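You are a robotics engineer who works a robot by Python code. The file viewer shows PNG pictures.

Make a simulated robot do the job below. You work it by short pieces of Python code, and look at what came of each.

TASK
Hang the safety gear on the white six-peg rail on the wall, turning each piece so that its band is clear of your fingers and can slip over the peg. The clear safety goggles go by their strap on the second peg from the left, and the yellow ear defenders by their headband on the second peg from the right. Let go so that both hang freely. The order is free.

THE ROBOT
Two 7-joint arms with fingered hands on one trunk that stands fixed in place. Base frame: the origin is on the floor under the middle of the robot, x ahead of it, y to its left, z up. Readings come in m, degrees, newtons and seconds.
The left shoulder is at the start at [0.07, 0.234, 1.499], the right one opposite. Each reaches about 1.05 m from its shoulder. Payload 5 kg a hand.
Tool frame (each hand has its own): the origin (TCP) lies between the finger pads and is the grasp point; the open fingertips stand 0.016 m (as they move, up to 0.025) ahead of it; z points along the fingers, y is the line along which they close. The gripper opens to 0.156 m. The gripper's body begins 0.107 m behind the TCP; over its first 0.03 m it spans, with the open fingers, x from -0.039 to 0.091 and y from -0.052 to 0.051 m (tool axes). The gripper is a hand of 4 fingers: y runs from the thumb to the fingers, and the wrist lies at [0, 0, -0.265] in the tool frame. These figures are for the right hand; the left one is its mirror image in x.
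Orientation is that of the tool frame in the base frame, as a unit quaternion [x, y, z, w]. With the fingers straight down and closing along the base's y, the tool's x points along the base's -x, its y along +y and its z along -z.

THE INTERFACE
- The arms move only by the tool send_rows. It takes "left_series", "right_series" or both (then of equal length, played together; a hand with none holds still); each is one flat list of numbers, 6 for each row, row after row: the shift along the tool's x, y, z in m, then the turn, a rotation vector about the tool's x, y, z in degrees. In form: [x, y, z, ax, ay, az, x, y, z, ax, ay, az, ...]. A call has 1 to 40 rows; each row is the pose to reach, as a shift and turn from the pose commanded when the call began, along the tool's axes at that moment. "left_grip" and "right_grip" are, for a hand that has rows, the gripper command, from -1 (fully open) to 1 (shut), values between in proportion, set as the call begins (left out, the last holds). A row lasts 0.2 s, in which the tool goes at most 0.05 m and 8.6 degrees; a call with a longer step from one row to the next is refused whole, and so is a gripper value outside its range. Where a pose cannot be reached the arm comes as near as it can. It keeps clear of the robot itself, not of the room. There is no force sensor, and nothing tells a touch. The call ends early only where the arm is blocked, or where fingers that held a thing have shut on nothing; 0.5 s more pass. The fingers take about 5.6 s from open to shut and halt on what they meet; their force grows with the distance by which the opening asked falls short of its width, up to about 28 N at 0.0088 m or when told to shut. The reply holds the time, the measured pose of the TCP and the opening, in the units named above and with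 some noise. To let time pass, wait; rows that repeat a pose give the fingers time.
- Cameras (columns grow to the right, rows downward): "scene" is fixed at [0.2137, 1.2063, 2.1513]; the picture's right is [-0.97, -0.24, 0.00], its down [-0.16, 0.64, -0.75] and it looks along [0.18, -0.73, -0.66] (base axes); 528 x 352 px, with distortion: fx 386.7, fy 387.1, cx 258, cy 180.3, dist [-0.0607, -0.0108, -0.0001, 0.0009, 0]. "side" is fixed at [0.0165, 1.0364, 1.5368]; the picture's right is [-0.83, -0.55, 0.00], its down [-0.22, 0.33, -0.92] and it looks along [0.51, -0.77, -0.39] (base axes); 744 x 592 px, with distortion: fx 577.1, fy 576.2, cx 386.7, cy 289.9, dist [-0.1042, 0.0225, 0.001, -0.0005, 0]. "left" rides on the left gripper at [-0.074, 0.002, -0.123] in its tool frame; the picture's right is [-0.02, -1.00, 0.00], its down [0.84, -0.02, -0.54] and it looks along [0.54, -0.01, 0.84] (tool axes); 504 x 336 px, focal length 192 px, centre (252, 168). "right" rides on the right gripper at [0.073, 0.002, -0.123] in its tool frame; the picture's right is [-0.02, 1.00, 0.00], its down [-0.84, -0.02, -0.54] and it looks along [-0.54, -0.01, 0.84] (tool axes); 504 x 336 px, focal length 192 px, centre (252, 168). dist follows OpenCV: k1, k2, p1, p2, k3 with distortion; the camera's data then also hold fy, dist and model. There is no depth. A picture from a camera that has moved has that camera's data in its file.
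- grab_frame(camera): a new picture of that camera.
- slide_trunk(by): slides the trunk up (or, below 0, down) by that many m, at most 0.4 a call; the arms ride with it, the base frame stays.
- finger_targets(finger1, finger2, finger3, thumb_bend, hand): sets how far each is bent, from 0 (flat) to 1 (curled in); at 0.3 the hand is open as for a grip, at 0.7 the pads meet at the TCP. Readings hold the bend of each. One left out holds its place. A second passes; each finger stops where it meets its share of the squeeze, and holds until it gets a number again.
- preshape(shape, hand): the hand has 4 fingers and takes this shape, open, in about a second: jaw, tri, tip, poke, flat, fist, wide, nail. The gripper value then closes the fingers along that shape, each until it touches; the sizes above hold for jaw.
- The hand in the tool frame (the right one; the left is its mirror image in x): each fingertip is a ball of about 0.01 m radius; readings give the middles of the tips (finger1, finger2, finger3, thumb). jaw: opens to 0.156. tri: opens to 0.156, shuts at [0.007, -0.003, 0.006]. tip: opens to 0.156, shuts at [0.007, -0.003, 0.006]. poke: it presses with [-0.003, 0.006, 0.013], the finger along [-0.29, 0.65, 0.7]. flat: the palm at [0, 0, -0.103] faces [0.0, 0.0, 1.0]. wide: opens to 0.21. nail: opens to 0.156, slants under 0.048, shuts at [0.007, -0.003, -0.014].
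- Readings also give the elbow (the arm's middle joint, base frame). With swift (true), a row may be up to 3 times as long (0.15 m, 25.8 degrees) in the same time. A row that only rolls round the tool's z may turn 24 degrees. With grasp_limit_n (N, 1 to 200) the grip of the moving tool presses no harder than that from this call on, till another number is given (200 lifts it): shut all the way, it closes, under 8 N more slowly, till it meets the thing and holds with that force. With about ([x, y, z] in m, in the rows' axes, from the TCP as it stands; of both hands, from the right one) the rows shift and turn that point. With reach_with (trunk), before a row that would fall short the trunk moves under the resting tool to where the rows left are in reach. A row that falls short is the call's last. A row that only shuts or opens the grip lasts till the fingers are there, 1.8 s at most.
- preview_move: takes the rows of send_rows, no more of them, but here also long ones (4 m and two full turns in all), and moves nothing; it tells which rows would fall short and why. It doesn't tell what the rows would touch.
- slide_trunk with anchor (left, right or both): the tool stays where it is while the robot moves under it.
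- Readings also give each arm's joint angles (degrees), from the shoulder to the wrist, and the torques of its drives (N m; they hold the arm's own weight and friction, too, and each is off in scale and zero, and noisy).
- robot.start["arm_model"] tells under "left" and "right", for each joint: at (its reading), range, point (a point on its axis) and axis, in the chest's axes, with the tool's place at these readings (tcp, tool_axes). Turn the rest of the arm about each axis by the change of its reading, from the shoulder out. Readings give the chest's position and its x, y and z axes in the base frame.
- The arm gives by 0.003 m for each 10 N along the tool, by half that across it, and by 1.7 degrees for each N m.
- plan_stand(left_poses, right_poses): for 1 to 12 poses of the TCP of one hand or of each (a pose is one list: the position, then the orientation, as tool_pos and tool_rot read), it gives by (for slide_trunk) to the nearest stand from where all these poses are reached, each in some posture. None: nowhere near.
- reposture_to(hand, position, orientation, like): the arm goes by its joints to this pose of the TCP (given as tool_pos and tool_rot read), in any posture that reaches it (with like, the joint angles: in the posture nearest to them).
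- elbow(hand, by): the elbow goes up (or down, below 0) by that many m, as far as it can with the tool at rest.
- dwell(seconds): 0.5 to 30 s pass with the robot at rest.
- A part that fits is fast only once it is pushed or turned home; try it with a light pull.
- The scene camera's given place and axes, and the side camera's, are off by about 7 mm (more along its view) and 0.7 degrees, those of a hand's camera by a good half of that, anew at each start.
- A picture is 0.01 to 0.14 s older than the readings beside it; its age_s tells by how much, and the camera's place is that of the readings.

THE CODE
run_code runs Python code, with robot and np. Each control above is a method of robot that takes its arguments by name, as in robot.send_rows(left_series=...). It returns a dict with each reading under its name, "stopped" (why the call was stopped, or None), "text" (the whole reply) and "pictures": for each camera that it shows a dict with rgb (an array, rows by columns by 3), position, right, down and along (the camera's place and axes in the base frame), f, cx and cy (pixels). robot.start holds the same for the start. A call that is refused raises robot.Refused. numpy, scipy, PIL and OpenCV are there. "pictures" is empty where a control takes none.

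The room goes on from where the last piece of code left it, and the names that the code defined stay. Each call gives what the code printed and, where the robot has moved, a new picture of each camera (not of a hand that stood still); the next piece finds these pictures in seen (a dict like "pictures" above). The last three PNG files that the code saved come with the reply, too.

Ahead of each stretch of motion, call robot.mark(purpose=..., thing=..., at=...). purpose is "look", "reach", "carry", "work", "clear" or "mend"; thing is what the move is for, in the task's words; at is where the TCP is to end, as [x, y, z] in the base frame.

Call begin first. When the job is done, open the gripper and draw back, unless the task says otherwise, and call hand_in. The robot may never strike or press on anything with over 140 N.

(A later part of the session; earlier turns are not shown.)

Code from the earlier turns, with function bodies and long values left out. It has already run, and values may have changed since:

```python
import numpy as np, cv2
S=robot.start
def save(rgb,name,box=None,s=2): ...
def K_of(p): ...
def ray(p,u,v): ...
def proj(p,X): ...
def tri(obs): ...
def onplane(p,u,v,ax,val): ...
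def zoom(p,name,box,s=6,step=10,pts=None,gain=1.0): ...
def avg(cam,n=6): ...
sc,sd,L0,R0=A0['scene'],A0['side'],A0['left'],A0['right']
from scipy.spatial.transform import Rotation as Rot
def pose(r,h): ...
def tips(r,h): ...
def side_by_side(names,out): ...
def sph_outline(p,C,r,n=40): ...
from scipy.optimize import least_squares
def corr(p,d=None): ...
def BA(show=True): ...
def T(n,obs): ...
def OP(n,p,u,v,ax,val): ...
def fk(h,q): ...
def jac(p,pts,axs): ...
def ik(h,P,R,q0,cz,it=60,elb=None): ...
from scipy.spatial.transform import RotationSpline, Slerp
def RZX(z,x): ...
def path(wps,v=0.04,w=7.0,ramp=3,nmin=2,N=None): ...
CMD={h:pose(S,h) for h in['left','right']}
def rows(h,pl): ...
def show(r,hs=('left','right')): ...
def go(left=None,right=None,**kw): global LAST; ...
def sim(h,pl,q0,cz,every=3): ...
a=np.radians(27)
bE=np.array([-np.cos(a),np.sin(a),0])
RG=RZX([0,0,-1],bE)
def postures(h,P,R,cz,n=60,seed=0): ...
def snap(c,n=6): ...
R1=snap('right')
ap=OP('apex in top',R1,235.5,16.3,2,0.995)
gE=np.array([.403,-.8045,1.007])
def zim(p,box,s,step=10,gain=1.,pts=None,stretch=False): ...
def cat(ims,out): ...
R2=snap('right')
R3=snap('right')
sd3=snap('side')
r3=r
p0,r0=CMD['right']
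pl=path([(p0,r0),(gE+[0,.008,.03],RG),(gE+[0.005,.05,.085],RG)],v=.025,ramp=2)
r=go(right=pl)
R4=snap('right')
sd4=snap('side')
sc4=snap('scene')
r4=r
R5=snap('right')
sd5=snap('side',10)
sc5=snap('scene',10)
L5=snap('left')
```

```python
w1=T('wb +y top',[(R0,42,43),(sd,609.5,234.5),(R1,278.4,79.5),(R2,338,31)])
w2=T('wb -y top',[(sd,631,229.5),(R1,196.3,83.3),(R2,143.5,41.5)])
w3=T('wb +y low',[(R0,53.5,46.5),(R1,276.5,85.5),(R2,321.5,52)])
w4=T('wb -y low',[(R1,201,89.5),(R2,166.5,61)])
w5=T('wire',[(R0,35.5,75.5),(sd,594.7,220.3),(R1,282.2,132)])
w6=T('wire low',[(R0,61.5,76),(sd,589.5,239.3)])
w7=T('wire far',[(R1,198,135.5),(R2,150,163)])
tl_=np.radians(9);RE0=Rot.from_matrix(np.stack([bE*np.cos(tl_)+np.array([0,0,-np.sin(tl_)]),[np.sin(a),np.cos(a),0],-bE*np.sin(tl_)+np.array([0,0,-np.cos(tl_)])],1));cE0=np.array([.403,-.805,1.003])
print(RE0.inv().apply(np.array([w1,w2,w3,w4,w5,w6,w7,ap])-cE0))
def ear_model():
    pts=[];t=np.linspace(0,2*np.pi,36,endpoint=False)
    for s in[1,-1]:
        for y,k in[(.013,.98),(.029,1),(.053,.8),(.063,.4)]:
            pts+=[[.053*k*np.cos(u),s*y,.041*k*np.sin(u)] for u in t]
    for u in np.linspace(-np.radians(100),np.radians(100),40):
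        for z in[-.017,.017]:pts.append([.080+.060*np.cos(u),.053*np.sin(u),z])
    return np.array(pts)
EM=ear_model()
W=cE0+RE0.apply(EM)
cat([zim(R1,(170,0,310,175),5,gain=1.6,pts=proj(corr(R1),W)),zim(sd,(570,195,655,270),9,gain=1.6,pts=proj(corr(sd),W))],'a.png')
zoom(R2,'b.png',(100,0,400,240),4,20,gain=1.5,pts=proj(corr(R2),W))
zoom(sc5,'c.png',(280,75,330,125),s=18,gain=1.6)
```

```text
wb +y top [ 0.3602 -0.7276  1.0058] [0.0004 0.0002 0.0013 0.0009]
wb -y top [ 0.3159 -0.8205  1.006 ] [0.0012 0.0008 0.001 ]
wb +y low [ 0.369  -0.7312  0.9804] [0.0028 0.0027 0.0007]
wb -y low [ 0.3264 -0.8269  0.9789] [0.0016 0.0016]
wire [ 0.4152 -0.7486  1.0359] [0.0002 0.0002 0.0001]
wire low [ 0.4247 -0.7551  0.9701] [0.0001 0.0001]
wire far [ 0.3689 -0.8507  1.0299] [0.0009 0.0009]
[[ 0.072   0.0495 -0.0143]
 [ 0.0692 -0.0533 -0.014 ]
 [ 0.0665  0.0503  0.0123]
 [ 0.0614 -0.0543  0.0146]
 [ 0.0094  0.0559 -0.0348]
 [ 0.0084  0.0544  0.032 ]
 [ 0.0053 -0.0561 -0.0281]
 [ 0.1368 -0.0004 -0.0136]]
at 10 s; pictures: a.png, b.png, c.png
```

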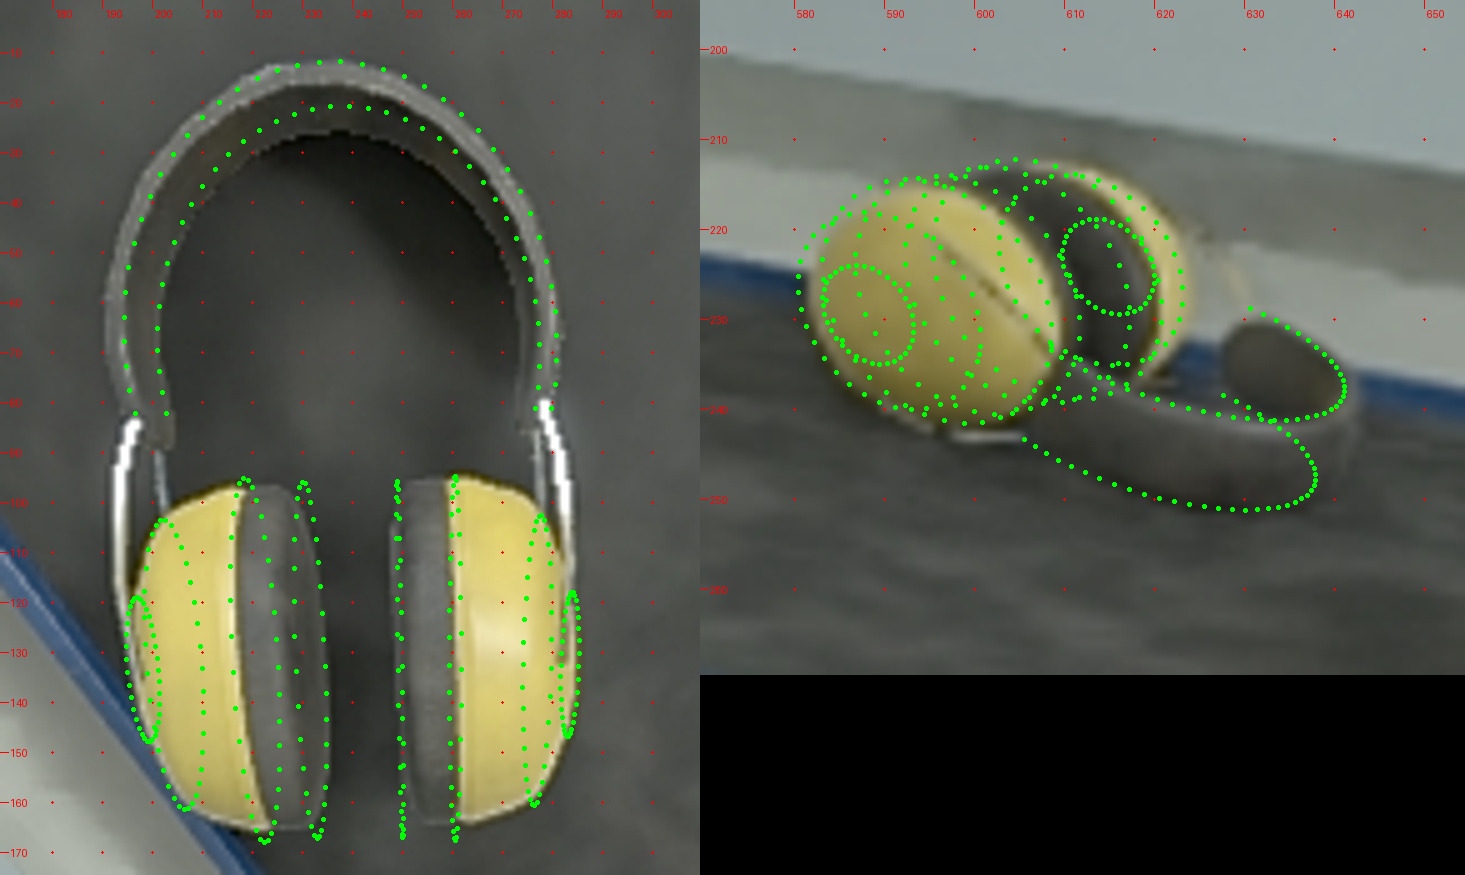

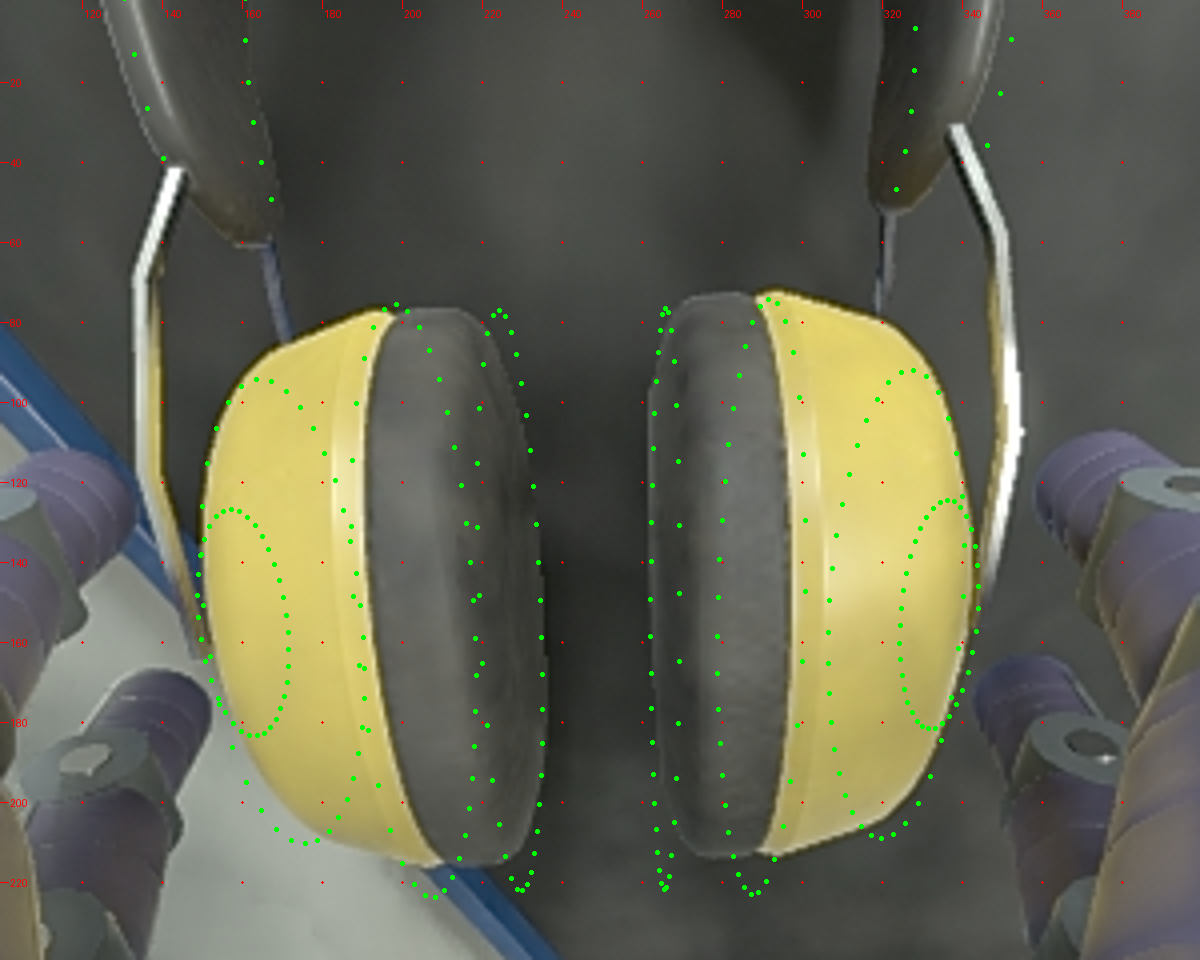

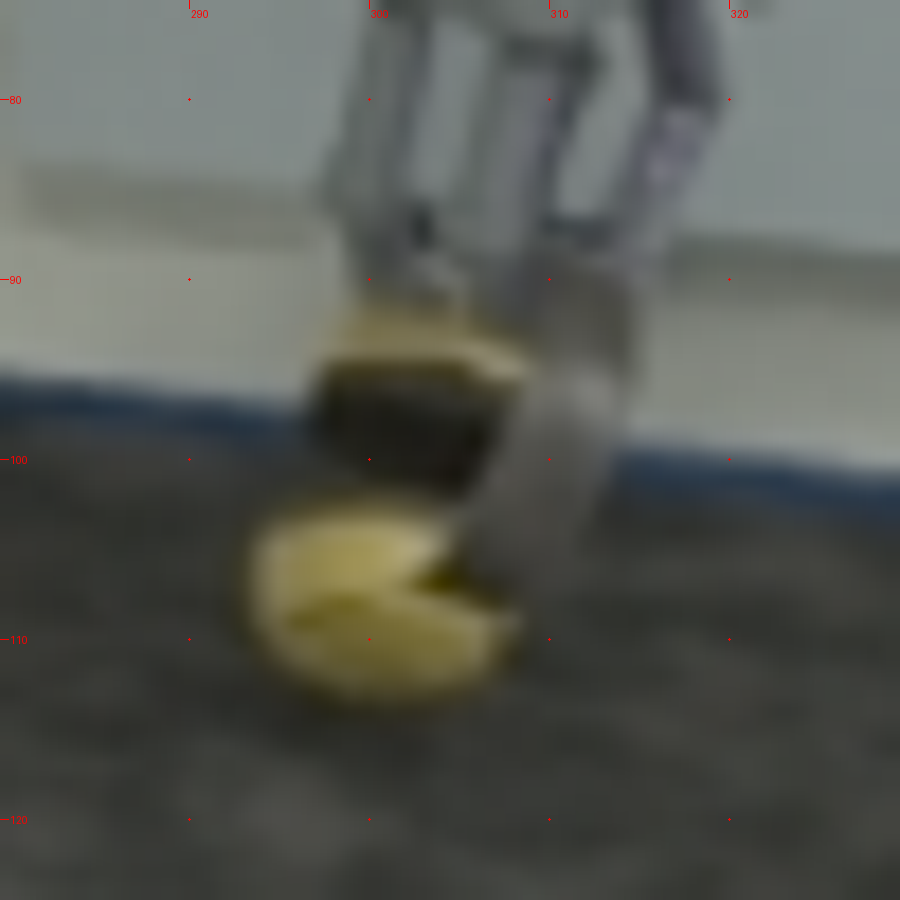

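```python
def ear_model():
    pts=[];t=np.linspace(0,2*np.pi,36,endpoint=False)
    for s in[1,-1]:
        for y,k in[(.013,.95),(.031,1),(.053,.8),(.063,.4)]:
            pts+=[[.051*k*np.cos(u),s*y,.041*k*np.sin(u)] for u in t]
    for u in np.linspace(-np.radians(103),np.radians(103),40):
        for z in[-.017,.017]:pts.append([.078+.059*np.cos(u),.0535*np.sin(u),z])
    return np.array(pts)
EM=ear_model()
uu=np.linspace(-np.radians(103),np.radians(103),400)
def bandedge(z):return np.stack([.078+.059*np.cos(uu),.0535*np.sin(uu),z+0*uu],1)
def fitpose(obs,curves,c0,R0_):
    obs=[(corr(p),np.array(X),np.array(uv),s) for p,X,uv,s in obs];curves=[(corr(p),C,np.array(uv,float),s) for p,C,uv,s in curves]
    def res(x):
        R=Rot.from_rotvec(x[3:])*R0_;c=x[:3];r=[]
        for p,X,uv,s in obs:r+=list((proj(p,c+R.apply(X))[0]-uv)/s)
        for p,C,uv,s in curves:
            q=proj(p,c+R.apply(C));A_=q[:-1];B_=q[1:]-A_
            t=np.clip(((uv[:,None]-A_)*B_).sum(2)/((B_*B_).sum(1)+1e-12),0,1)
            r+=list(np.linalg.norm(uv[:,None]-A_-t[...,None]*B_,axis=2).min(1)/s)
        return np.array(r)
    s=least_squares(res,np.r_[c0,0,0,0],loss='soft_l1',x_scale=[.01]*3+[.1]*3)
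    print('res',np.round(s.fun,1));return s.x[:3],Rot.from_rotvec(s.x[3:])*R0_
c5,Rr5=fitpose([(sd5,(.006,.056,-.034),(573.5,231),.7),(sd5,(.006,.056,.034),(593,240),1),(sd5,(.065,.052,-.014),(587,224),.7),(sd5,(.065,.052,.014),(595.5,227.5),.7),
(sd5,(0,.038,0),(585.7,231),1),(sd5,(0,-.015,0),(592.3,216.3),1),(R5,(.065,-.052,-.014),(252,171),3),(R5,(.006,-.056,-.034),(243,198),5),(sc5,(.006,.056,-.034),(295,109.2),1),(sc5,(0,.038,0),(300.3,107.8),1)],
[(R5,bandedge(.017),[(240,113),(274,79),(310,50),(344,28),(372,15)],3),(R5,bandedge(-.017),[(270,169),(335,131),(372,106),(405,82),(414,70)],3)],[.44,-.77,1.03],RZX([-.89,-.4,-.05],[-.35,.7,.6]))
print(c5,Rr5.as_matrix().T);W=c5+Rr5.apply(EM);print('lowest',W[W[:,2].argmin()])
t5=tips(r4,'right');print('tips in obj',Rr5.inv().apply(t5-c5),t5)
cat([zim(R5,(180,0,440,240),3,20,gain=1.6,pts=proj(corr(R5),W)),zim(sd5,(560,180,625,255),9,gain=1.6,pts=proj(corr(sd5),W))],'a.png')
```

```text
res [ 0.7 -0.9  1.   0.2 -1.1 -0.3 -1.   0.6 -0.1  0.5 -0.5  1.9  0.4 -0.1 -0.5  0.   0.2 -0.5  0.8  0.   0.1  0.1  0.4  1.5  0.1  0.4  0.8  0.6  0.2
  0.2]
[ 0.4305 -0.7551  1.0263] [[-0.3924  0.6141  0.6847]
 [ 0.0771  0.7638 -0.6408]
 [-0.9165 -0.1986 -0.3471]]
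lowest [ 0.4394 -0.7404  0.9622]
tips in obj [[ 0.0721 -0.0336  0.0078]
 [ 0.0447 -0.0461 -0.0257]
 [ 0.0379 -0.0605 -0.0132]
 [ 0.0605 -0.0523  0.025 ]] [[ 0.3925 -0.738   1.0945]
 [ 0.4329 -0.7578  1.0954]
 [ 0.423  -0.7754  1.0956]
 [ 0.3798 -0.7628  1.0926]]
at 10 s; pictures: a.png
```

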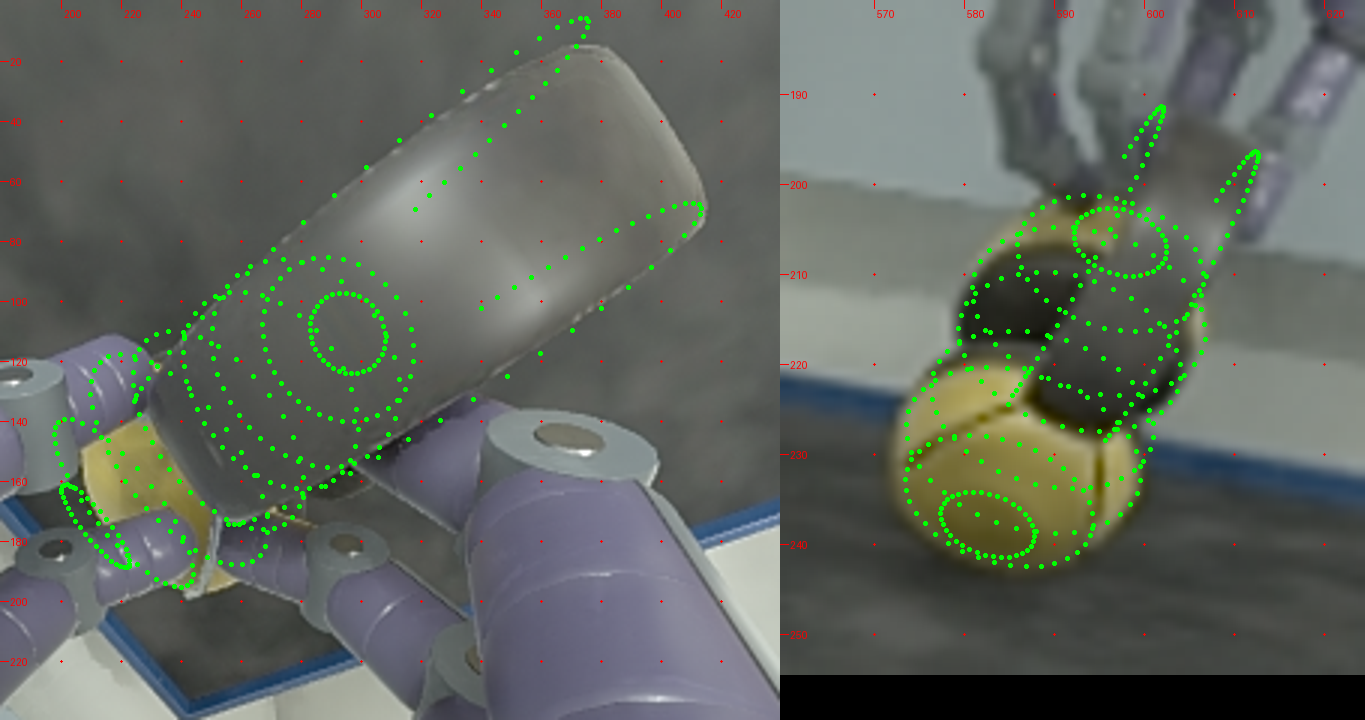

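```python
Zo=Rr5.apply([0,0,1]);fall=np.array([Zo[0],Zo[1],0]);fall/=np.linalg.norm(fall);hax=np.cross([0,0,1],fall)
cl=c5+Rr5.apply([0,.038,0]);held=c5+Rr5.apply([.065,-.045,.005])
p0,r0=CMD['right'];wps=[]
for f in np.linspace(0,1,5):
    th=np.radians(45*f);Ro=Rot.from_rotvec(hax*th);Rh=Rot.from_rotvec(hax*np.radians(28*f))
    Wn=cl+Ro.apply(W-cl);sh=fall*.015*th+np.array([0,0.008*f,W[:,2].min()-Wn[:,2].min()])
    hn=cl+Ro.apply(held-cl)+sh;pn=hn+Rh.apply(p0-held);wps.append((pn,Rh*r0))
    tn=pn+(Rh*r0).apply(np.array(r4['right_fingertips']))
    print(f,pn,sh,'\n',(Ro*Rr5).inv().apply(tn-(cl+Ro.apply(c5-cl)+sh)).ravel(),tn[:,2],'cam',pn+(Rh*r0).apply([.091,0,-.11]))
pl=path(wps,v=.016,w=5,ramp=2);print(len(pl))
_=sim('right',pl,r4['right_joint angles'],1.499,2)
print(robot.preview_move(right_series=rows('right',pl))['text'])
OP('tub base',sd,686,280,2,.962);T('tub top',[(sd,690.5,248.5),(sc,356,119.5)])
```

```text
0.0 [ 0.4079 -0.7569  1.0952] [0. 0. 0.] 
 [ 0.0721 -0.0336  0.0078  0.0447 -0.0461 -0.0257  0.0379 -0.0605 -0.0132  0.0605 -0.0523  0.025 ] [1.0945 1.0954 1.0956 1.0926] cam [ 0.327  -0.7148  1.2051]
0.25 [ 0.3877 -0.7593  1.0861] [-0.0029  0.0014 -0.0005] 
 [ 0.0722 -0.0338  0.008   0.043  -0.0446 -0.0245  0.0369 -0.0596 -0.0124  0.0616 -0.0533  0.0248] [1.0841 1.0892 1.0878 1.08  ] cam [ 0.2943 -0.7199  1.1866]
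0.5 [ 0.3697 -0.7612  1.0735] [-0.0058  0.0028 -0.0011] 
 [ 0.0724 -0.0339  0.0081  0.0415 -0.0432 -0.0232  0.036  -0.0587 -0.0116  0.0627 -0.0543  0.0245] [1.0701 1.0795 1.0765 1.064 ] cam [ 0.2648 -0.7243  1.1631]
0.75 [ 0.3542 -0.7625  1.0579] [-0.0086  0.0041 -0.002 ] 
 [ 0.0726 -0.0341  0.0083  0.04   -0.0418 -0.0218  0.0351 -0.0579 -0.0107  0.0637 -0.0552  0.0241] [1.0533 1.0667 1.0621 1.0451] cam [ 0.2394 -0.7278  1.1353]
1.0 [ 0.3419 -0.7632  1.0415] [-0.0115  0.0055 -0.0014] 
 [ 0.0728 -0.0342  0.0084  0.0386 -0.0404 -0.0202  0.0343 -0.0572 -0.0097  0.0647 -0.0562  0.0236] [1.0357 1.053  1.0469 1.0257] cam [ 0.2187 -0.7303  1.1056]
8
0 [ 0.403 -0.758  1.093] [ 34. 102. -68.  73. -67.  61.  84.] 0.0 elb [ 0.055 -0.583  1.543] wr [ 0.395 -0.758  1.358]
2 [ 0.381 -0.76   1.082] [ 36. 108. -79.  78. -53.  49.  74.] 0.0 elb [ 0.029 -0.578  1.565] wr [ 0.338 -0.768  1.343]
4 [ 0.36  -0.762  1.064] [ 44. 111. -94.  81. -37.  39.  58.] 0.0 elb [ 0.002 -0.573  1.566] wr [ 0.278 -0.778  1.315]
6 [ 0.345 -0.763  1.046] [  55.  112. -109.   82.  -22.   35.   41.] 0.0 elb [-0.022 -0.57   1.551] wr [ 0.231 -0.786  1.283]
7 [ 0.342 -0.763  1.041] [  58.  113. -112.   83.  -19.   34.   37.] 0.0 elb [-0.028 -0.569  1.546] wr [ 0.221 -0.788  1.275]
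every row is in reach
right fingertips at the last pose, as now bent (base frame): [[0.329, -0.745, 1.036], [0.364, -0.764, 1.053], [0.356, -0.783, 1.047], [0.319, -0.769, 1.026]]
tub base [ 0.1112 -0.5852  0.962 ]
tub top [ 0.1209 -0.6059  1.0439] [0.003 0.003]
at 10 s; pictures: scene, side
```

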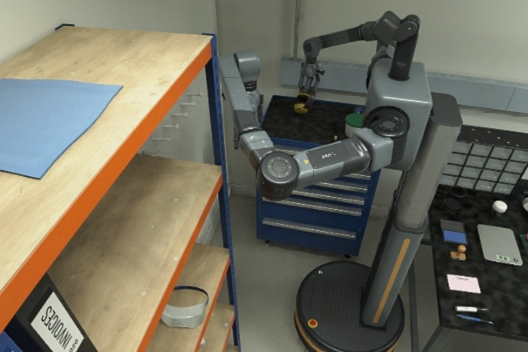

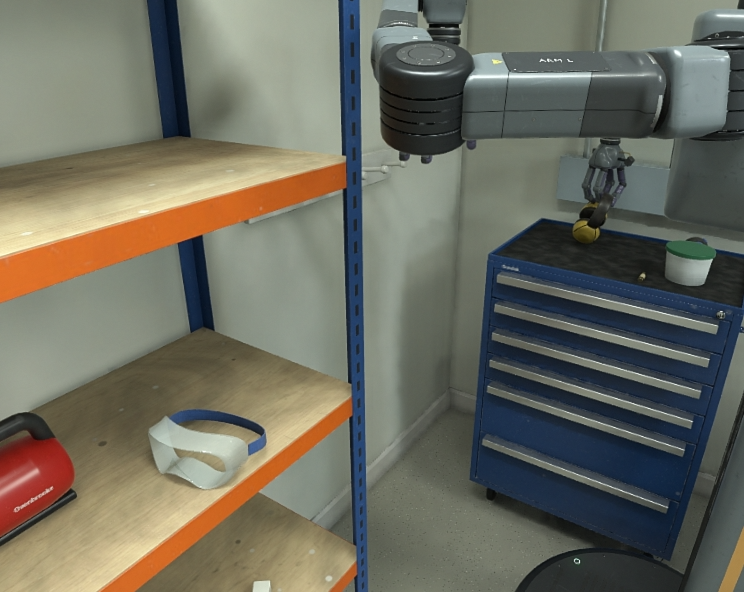

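```python
robot.mark(purpose='mend',thing='yellow ear defenders',at=[float(x) for x in pl[-1][0]])
r=go(right=pl);r6=r
if r['stopped']:CMD['right']=pose(r,'right')
R6=snap('right');sd6=snap('side');sc6=snap('scene')
zoom(R6,'a.png',(0,0,504,336),s=2.5,step=40,gain=1.7)
cat([zim(sd6,(560,160,680,270),7,gain=1.5),zim(sc6,(285,65,350,125),10,gain=1.5)],'b.png')
```

```text
stopped None clock 12.2 chest [0.0002, -0.0001, 1.4992]
right [ 0.3411 -0.7643  1.0412] err mm [-0.8 -1.1 -0.3] deg [ 0.1 -0.3 -0. ] gap 0.0083 bend [0.74, 0.71, 0.72, 0.68] 
 q [57.6, 112.8, -111.8, 82.5, -18.8, 34.3, 36.8] elbow [-0.0267, -0.5696, 1.5466] 
 tq [0.68, 17.14, 11.08, -4.39, 1.06, 0.08, -0.04] 
 tips [[0.0224, 0.0011, 0.0014], [-0.022, 0.009, 0.0041], [-0.0224, -0.0054, 0.002], [0.0215, -0.0098, 0.0045]]
at 12 s; pictures: scene, right, side, a.png, b.png
```

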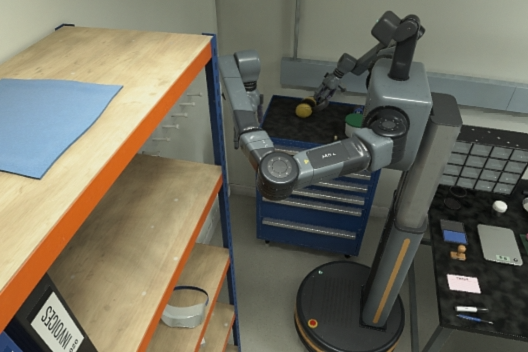

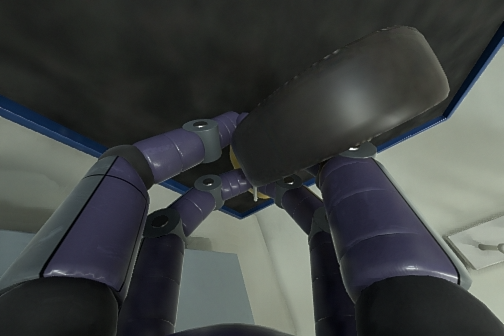

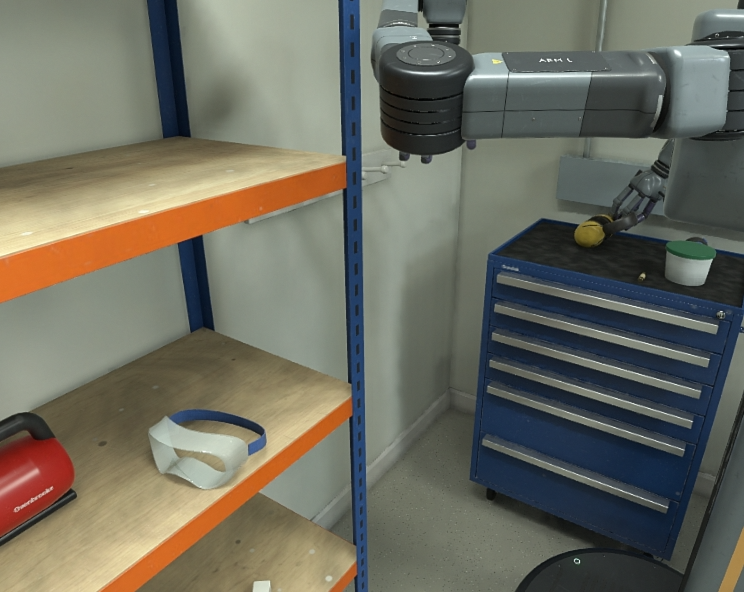

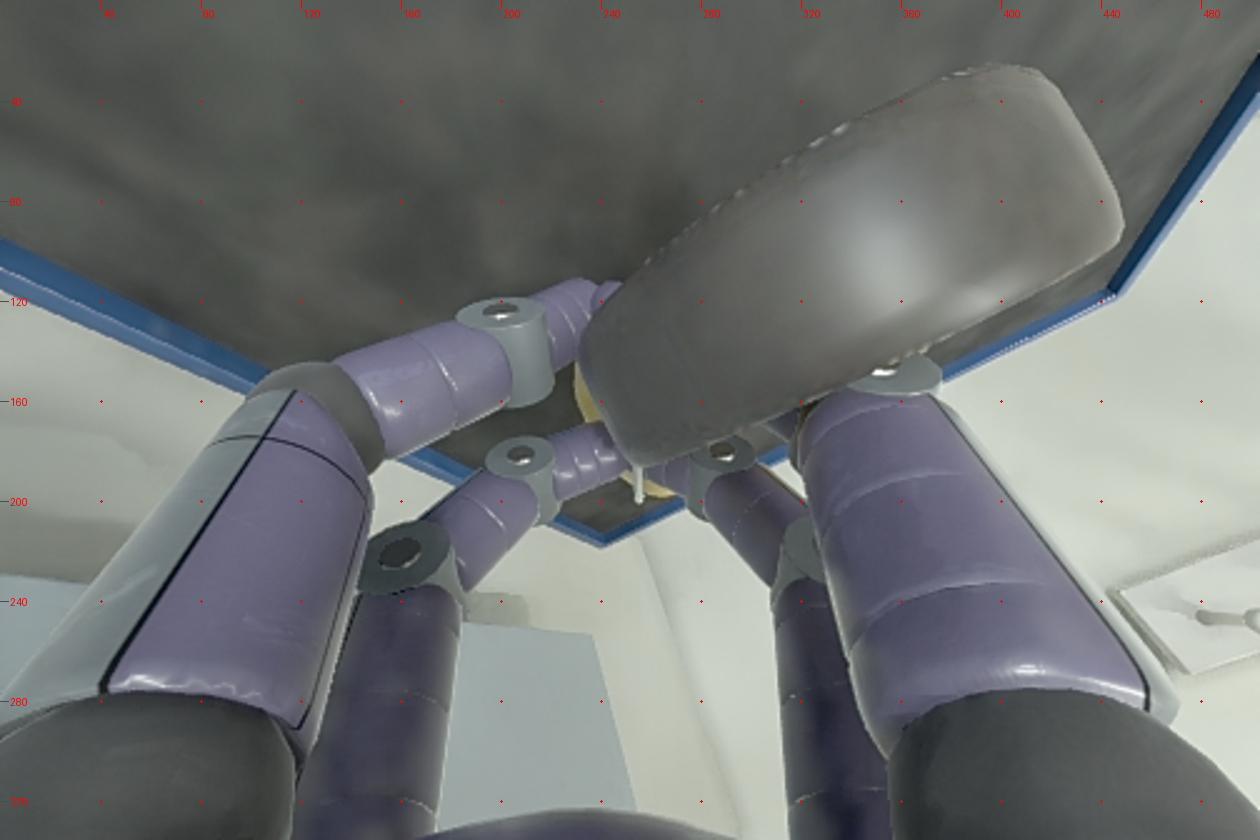

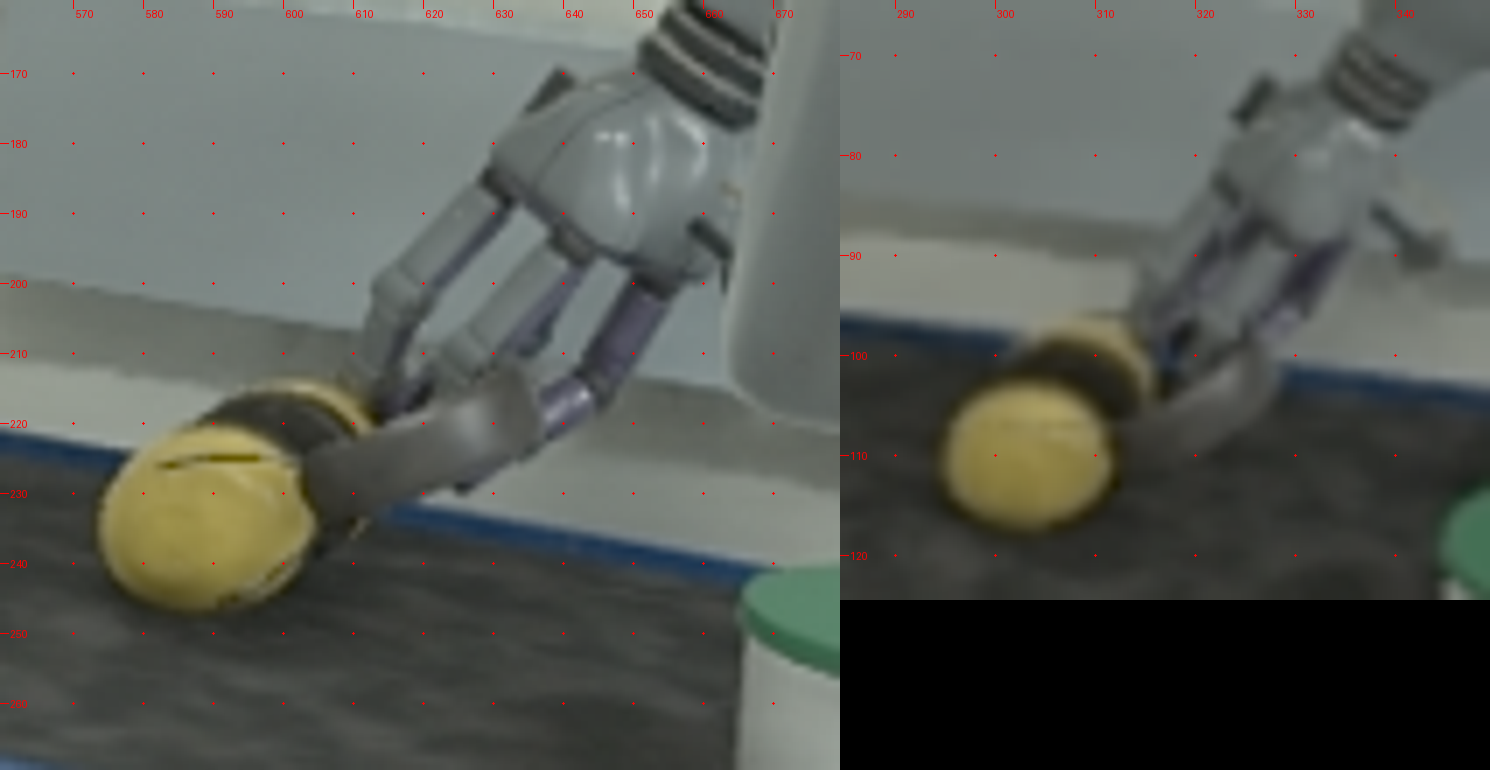

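```python
robot.mark(purpose='mend',thing='yellow ear defenders',at=[float(x) for x in CMD['right'][0]])
r=go(right=[CMD['right']]*6,right_grip=-0.2);r7=r
if r['stopped']:CMD['right']=pose(r,'right')
R7=snap('right');sd7=snap('side');sc7=snap('scene')
zoom(R7,'a.png',(0,0,504,336),s=2.5,step=40,gain=1.7)
cat([zim(sd7,(560,160,680,270),7,gain=1.5),zim(sc7,(285,65,350,125),10,gain=1.5)],'b.png')
```

```text
stopped None clock 14.7 chest [0.0001, 0.0001, 1.4992]
right [ 0.341  -0.7641  1.0412] err mm [-0.9 -0.9 -0.3] deg [0.1 0.1 0. ] gap 0.093 bend [0.46, 0.46, 0.46, 0.47] 
 q [57.3, 112.7, -111.5, 82.5, -19.2, 34.3, 37.2] elbow [-0.0256, -0.5679, 1.5484] 
 tq [1.22, 18.33, 10.94, -4.83, 1.2, 0.04, -0.03] 
 tips [[0.0222, 0.0558, 0.0068], [-0.022, 0.0556, 0.0059], [-0.0215, -0.0562, 0.0063], [0.0221, -0.0562, 0.0049]]
at 15 s; pictures: scene, right, side, a.png, b.png
```

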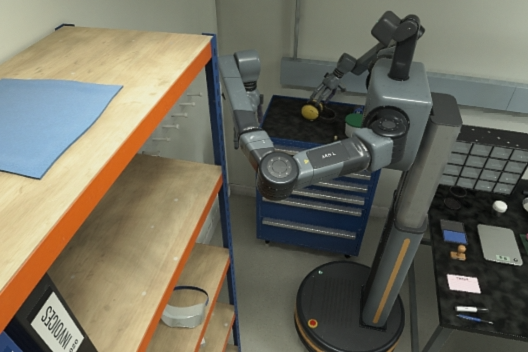

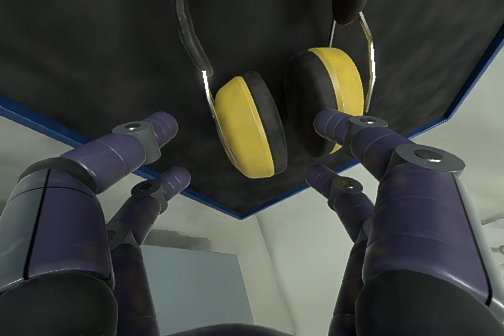

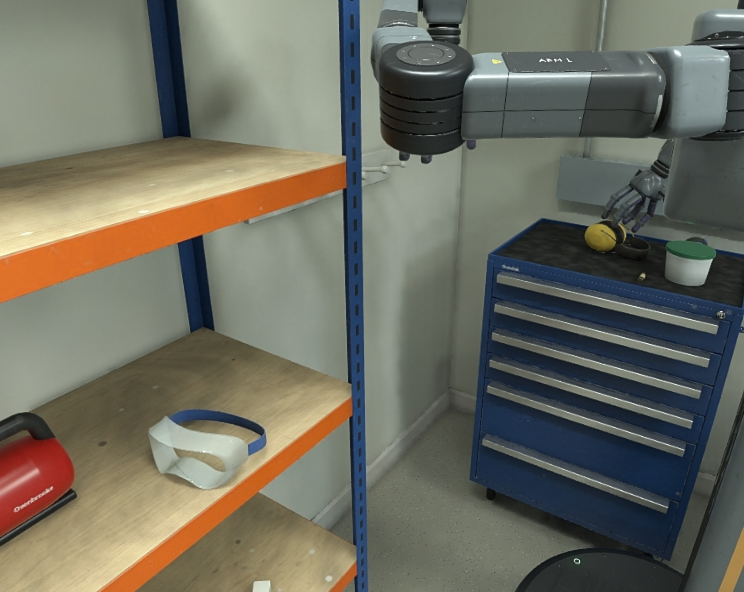

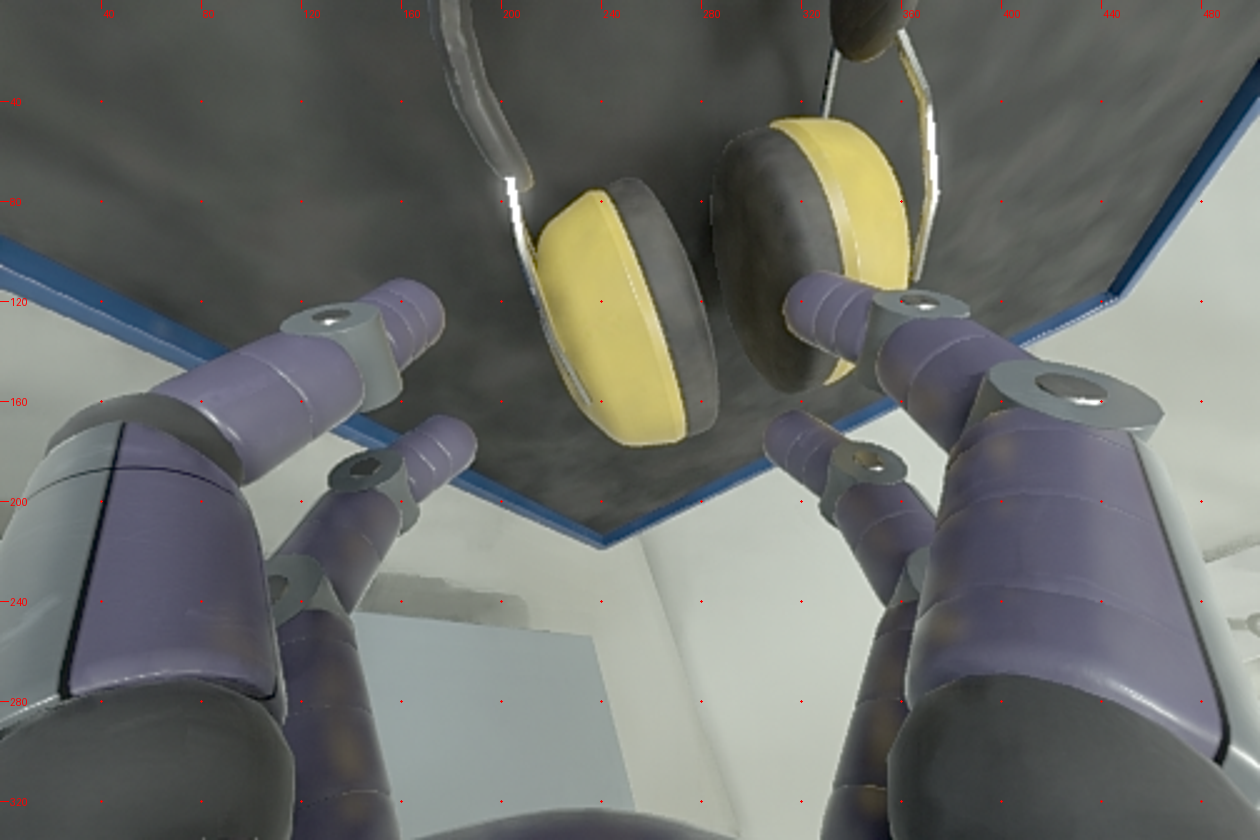

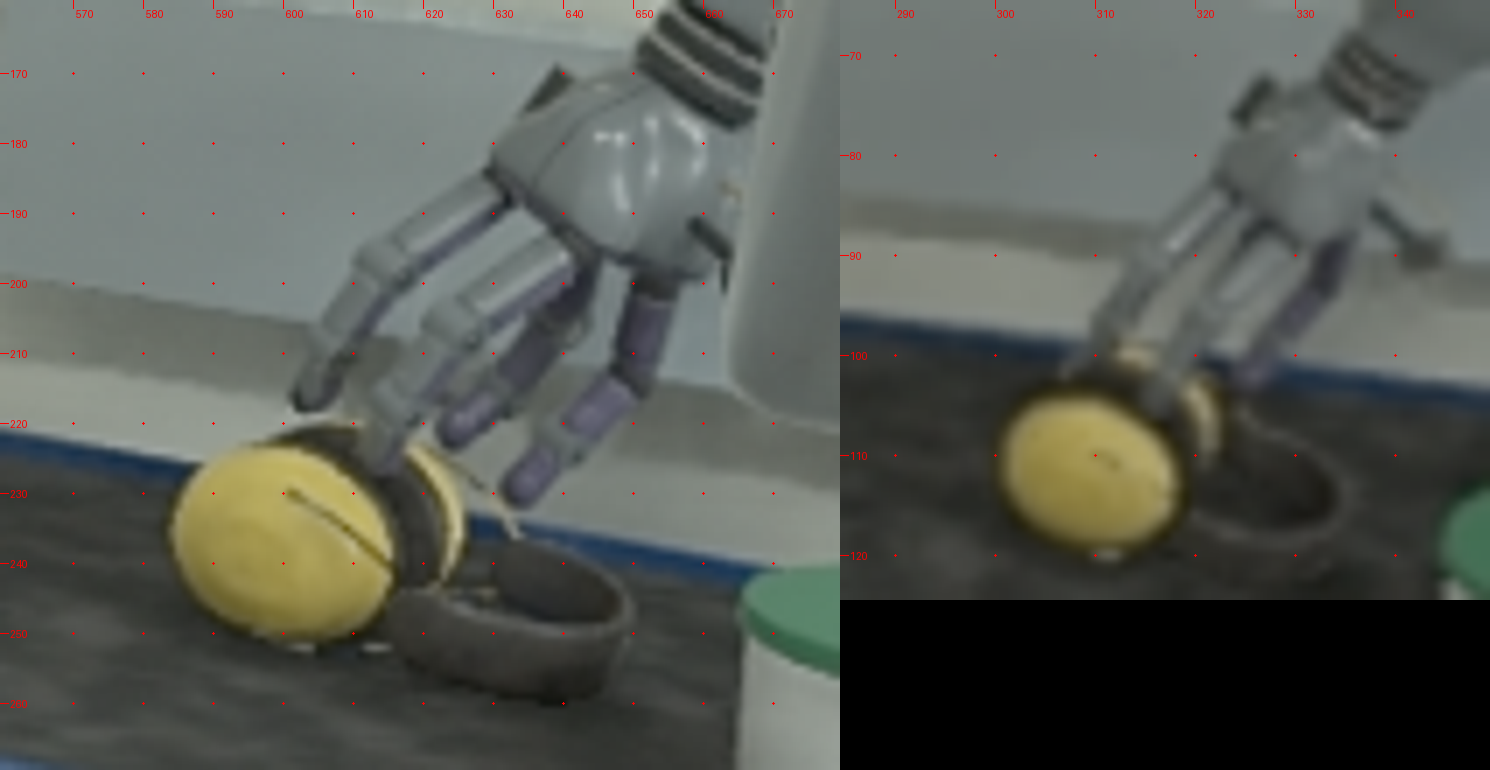

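```python
c7,Rr7=fitpose([(R7,(.065,-.052,-.014),(203.5,71),2),(R7,(.065,.052,-.014),(360,12),2),(R7,(.065,.052,.014),(333.5,20),3),(R7,(.006,-.056,-.034),(235,160),2),(R7,(.006,.056,-.034),(366,111),2),
(sd7,(.006,.056,-.034),(601,229.7),.7),(sd7,(.065,.052,-.014),(617.5,243),.7),(sd7,(.065,-.052,-.014),(634,236.3),.7),(sd7,(0,.04,0),(600,237.3),1)],[],[.38,-.73,1.0],RE0)
print(c7,Rr7.as_matrix().T);W=c7+Rr7.apply(EM);print('lowest',W[W[:,2].argmin()],W[:288,2].min())
cat([zim(R7,(150,0,400,200),3,20,gain=1.6,pts=proj(corr(R7),W)),zim(sd7,(575,205,660,270),8,gain=1.6,pts=proj(corr(sd7),W))],'a.png')
def tool_pt(p,rd,h,u,v,ax,val):
    P_,R_=pose(rd,h);o,d=ray(corr(p),u,v);o=R_.inv().apply(o-P_);d=R_.inv().apply(d);return o+d*(val-o[ax])/d[ax]
for p,rd,pp in[(R0,S,[(398,121.5),(433,156)]),(R3,r3,[(383,121),(438,157)]),(R7,r7,[(367.5,119.5),(427,154)]),(R5,r4,[(369,146)])]:
    print([tool_pt(p,rd,'right',u,v,0,.0345) for u,v in pp])
print(tool_pt(R0,S,'right',373,185.5,0,-.0105),tool_pt(R3,r3,'right',358.5,184.5,0,-.0105),tool_pt(R7,r7,'right',347,183.5,0,-.0105),tool_pt(R5,r4,'right',295,181,0,-.0105),tool_pt(R5,r4,'right',146,224.5,0,-.0095))
```

```text
res [-0.1 -0.3 -0.2  1.3  0.1 -3.4 -1.1  0.1  0.6 -1.   0.3 -0.5 -0.4  0.4 -0.4 -1.3 -1.1  0.2]
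[ 0.3714 -0.7252  1.0039] [[-0.952   0.2482 -0.179 ]
 [ 0.2565  0.9662 -0.0244]
 [ 0.1669 -0.0692 -0.9835]]
lowest [ 0.3777 -0.6959  0.9619] 0.9618804105647877
[array([ 0.0345,  0.0766, -0.0274]), array([ 0.0345,  0.067 , -0.0617])]
[array([ 0.0345,  0.0767, -0.018 ]), array([ 0.0345,  0.0747, -0.0572])]
[array([ 0.0345,  0.062 , -0.03  ]), array([ 0.0345,  0.0648, -0.0643])]
[array([ 0.0345,  0.0523, -0.0528])]
[-0.0105  0.0821 -0.0214] [-0.0105  0.0772 -0.0161] [-0.0105  0.0666 -0.0226] [-0.0105  0.0353 -0.0159] [-0.0095 -0.0491 -0.0528]
at 15 s; pictures: a.png
```

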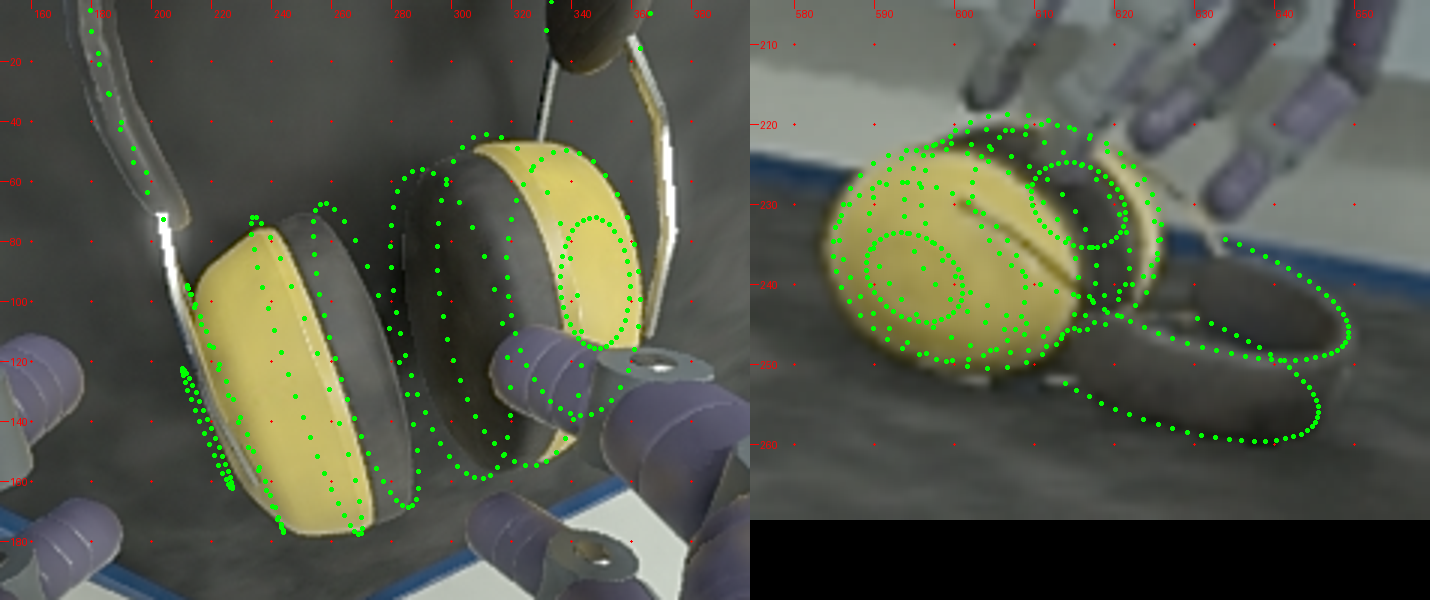

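```python
a2=np.radians(14.7);b2=np.array([-np.cos(a2),np.sin(a2),0]);RG2=RZX([0,0,-1],np.cross(b2,[0,0,-1]))
g2=np.array([.3715,-.725,.984])
p0,r0=CMD['right'];sl=Slerp([0,1],Rot.concatenate([r0,RG2]))
pl=path([(p0,r0),(p0+[0,0.002,.04],sl(.1)),([.36,-.737,1.105],sl(.55)),(g2+[0,0,.1],RG2)],v=.03,w=8,ramp=2)
print(len(pl));_=sim('right',pl,r7['right_joint angles'],1.499,4)
print(robot.preview_move(right_series=rows('right',pl))['text'])
robot.mark(purpose='mend',thing='yellow ear defenders',at=[float(x) for x in g2])
r=go(right=pl,right_grip=-0.73);r8=r
R8=snap('right')
zoom(R8,'a.png',(130,40,420,230),s=5,step=20,gain=1.7,pts=proj(corr(R8),W))
zoom(R8,'b.png',(130,40,420,230),s=5,step=10,gain=1.7)
```

```text
15
0 [ 0.342 -0.763  1.053] [  56.  114. -109.   83.  -21.   36.   37.] 0.0 elb [-0.029 -0.568  1.552] wr [ 0.223 -0.79   1.288]
4 [ 0.348 -0.751  1.098] [ 52. 114. -97.  81. -37.  49.  24.] 0.0 elb [-0.022 -0.568  1.565] wr [ 0.264 -0.795  1.345]
8 [ 0.362 -0.735  1.105] [ 49. 110. -87.  79. -53.  57.   9.] 0.0 elb [ 0.001 -0.574  1.561] wr [ 0.321 -0.773  1.363]
12 [ 0.37  -0.726  1.091] [ 47. 107. -81.  80. -68.  61.  -8.] 0.0 elb [ 0.021 -0.579  1.551] wr [ 0.363 -0.738  1.356]
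14 [ 0.372 -0.725  1.084] [ 47. 106. -80.  81. -72.  61. -14.] 0.0001 elb [ 0.026 -0.58   1.548] wr [ 0.372 -0.725  1.349]
every row is in reach
right fingertips at the last pose, as now bent (base frame): [[0.312, -0.733, 1.077], [0.323, -0.69, 1.078], [0.432, -0.718, 1.078], [0.421, -0.761, 1.078]]
stopped None clock 18.1 chest [0.0002, -0.0002, 1.4978]
right [ 0.3712 -0.7258  1.0841] err mm [-0.3 -0.8  0.1] deg [ 0.2 -0.1 -0. ] gap 0.133 bend [0.36, 0.36, 0.35, 0.36] 
 q [46.6, 106.0, -80.2, 81.1, -71.8, 60.6, -14.1] elbow [0.0249, -0.5815, 1.5524] 
 tq [7.04, 23.75, 13.51, -3.9, 1.19, 0.0, -0.02] 
 tips [[0.0221, 0.0772, 0.0057], [-0.0212, 0.0768, 0.0054], [-0.0223, -0.077, 0.0064], [0.0219, -0.0773, 0.0055]]
at 18 s; pictures: scene, right, side, a.png, b.png
```

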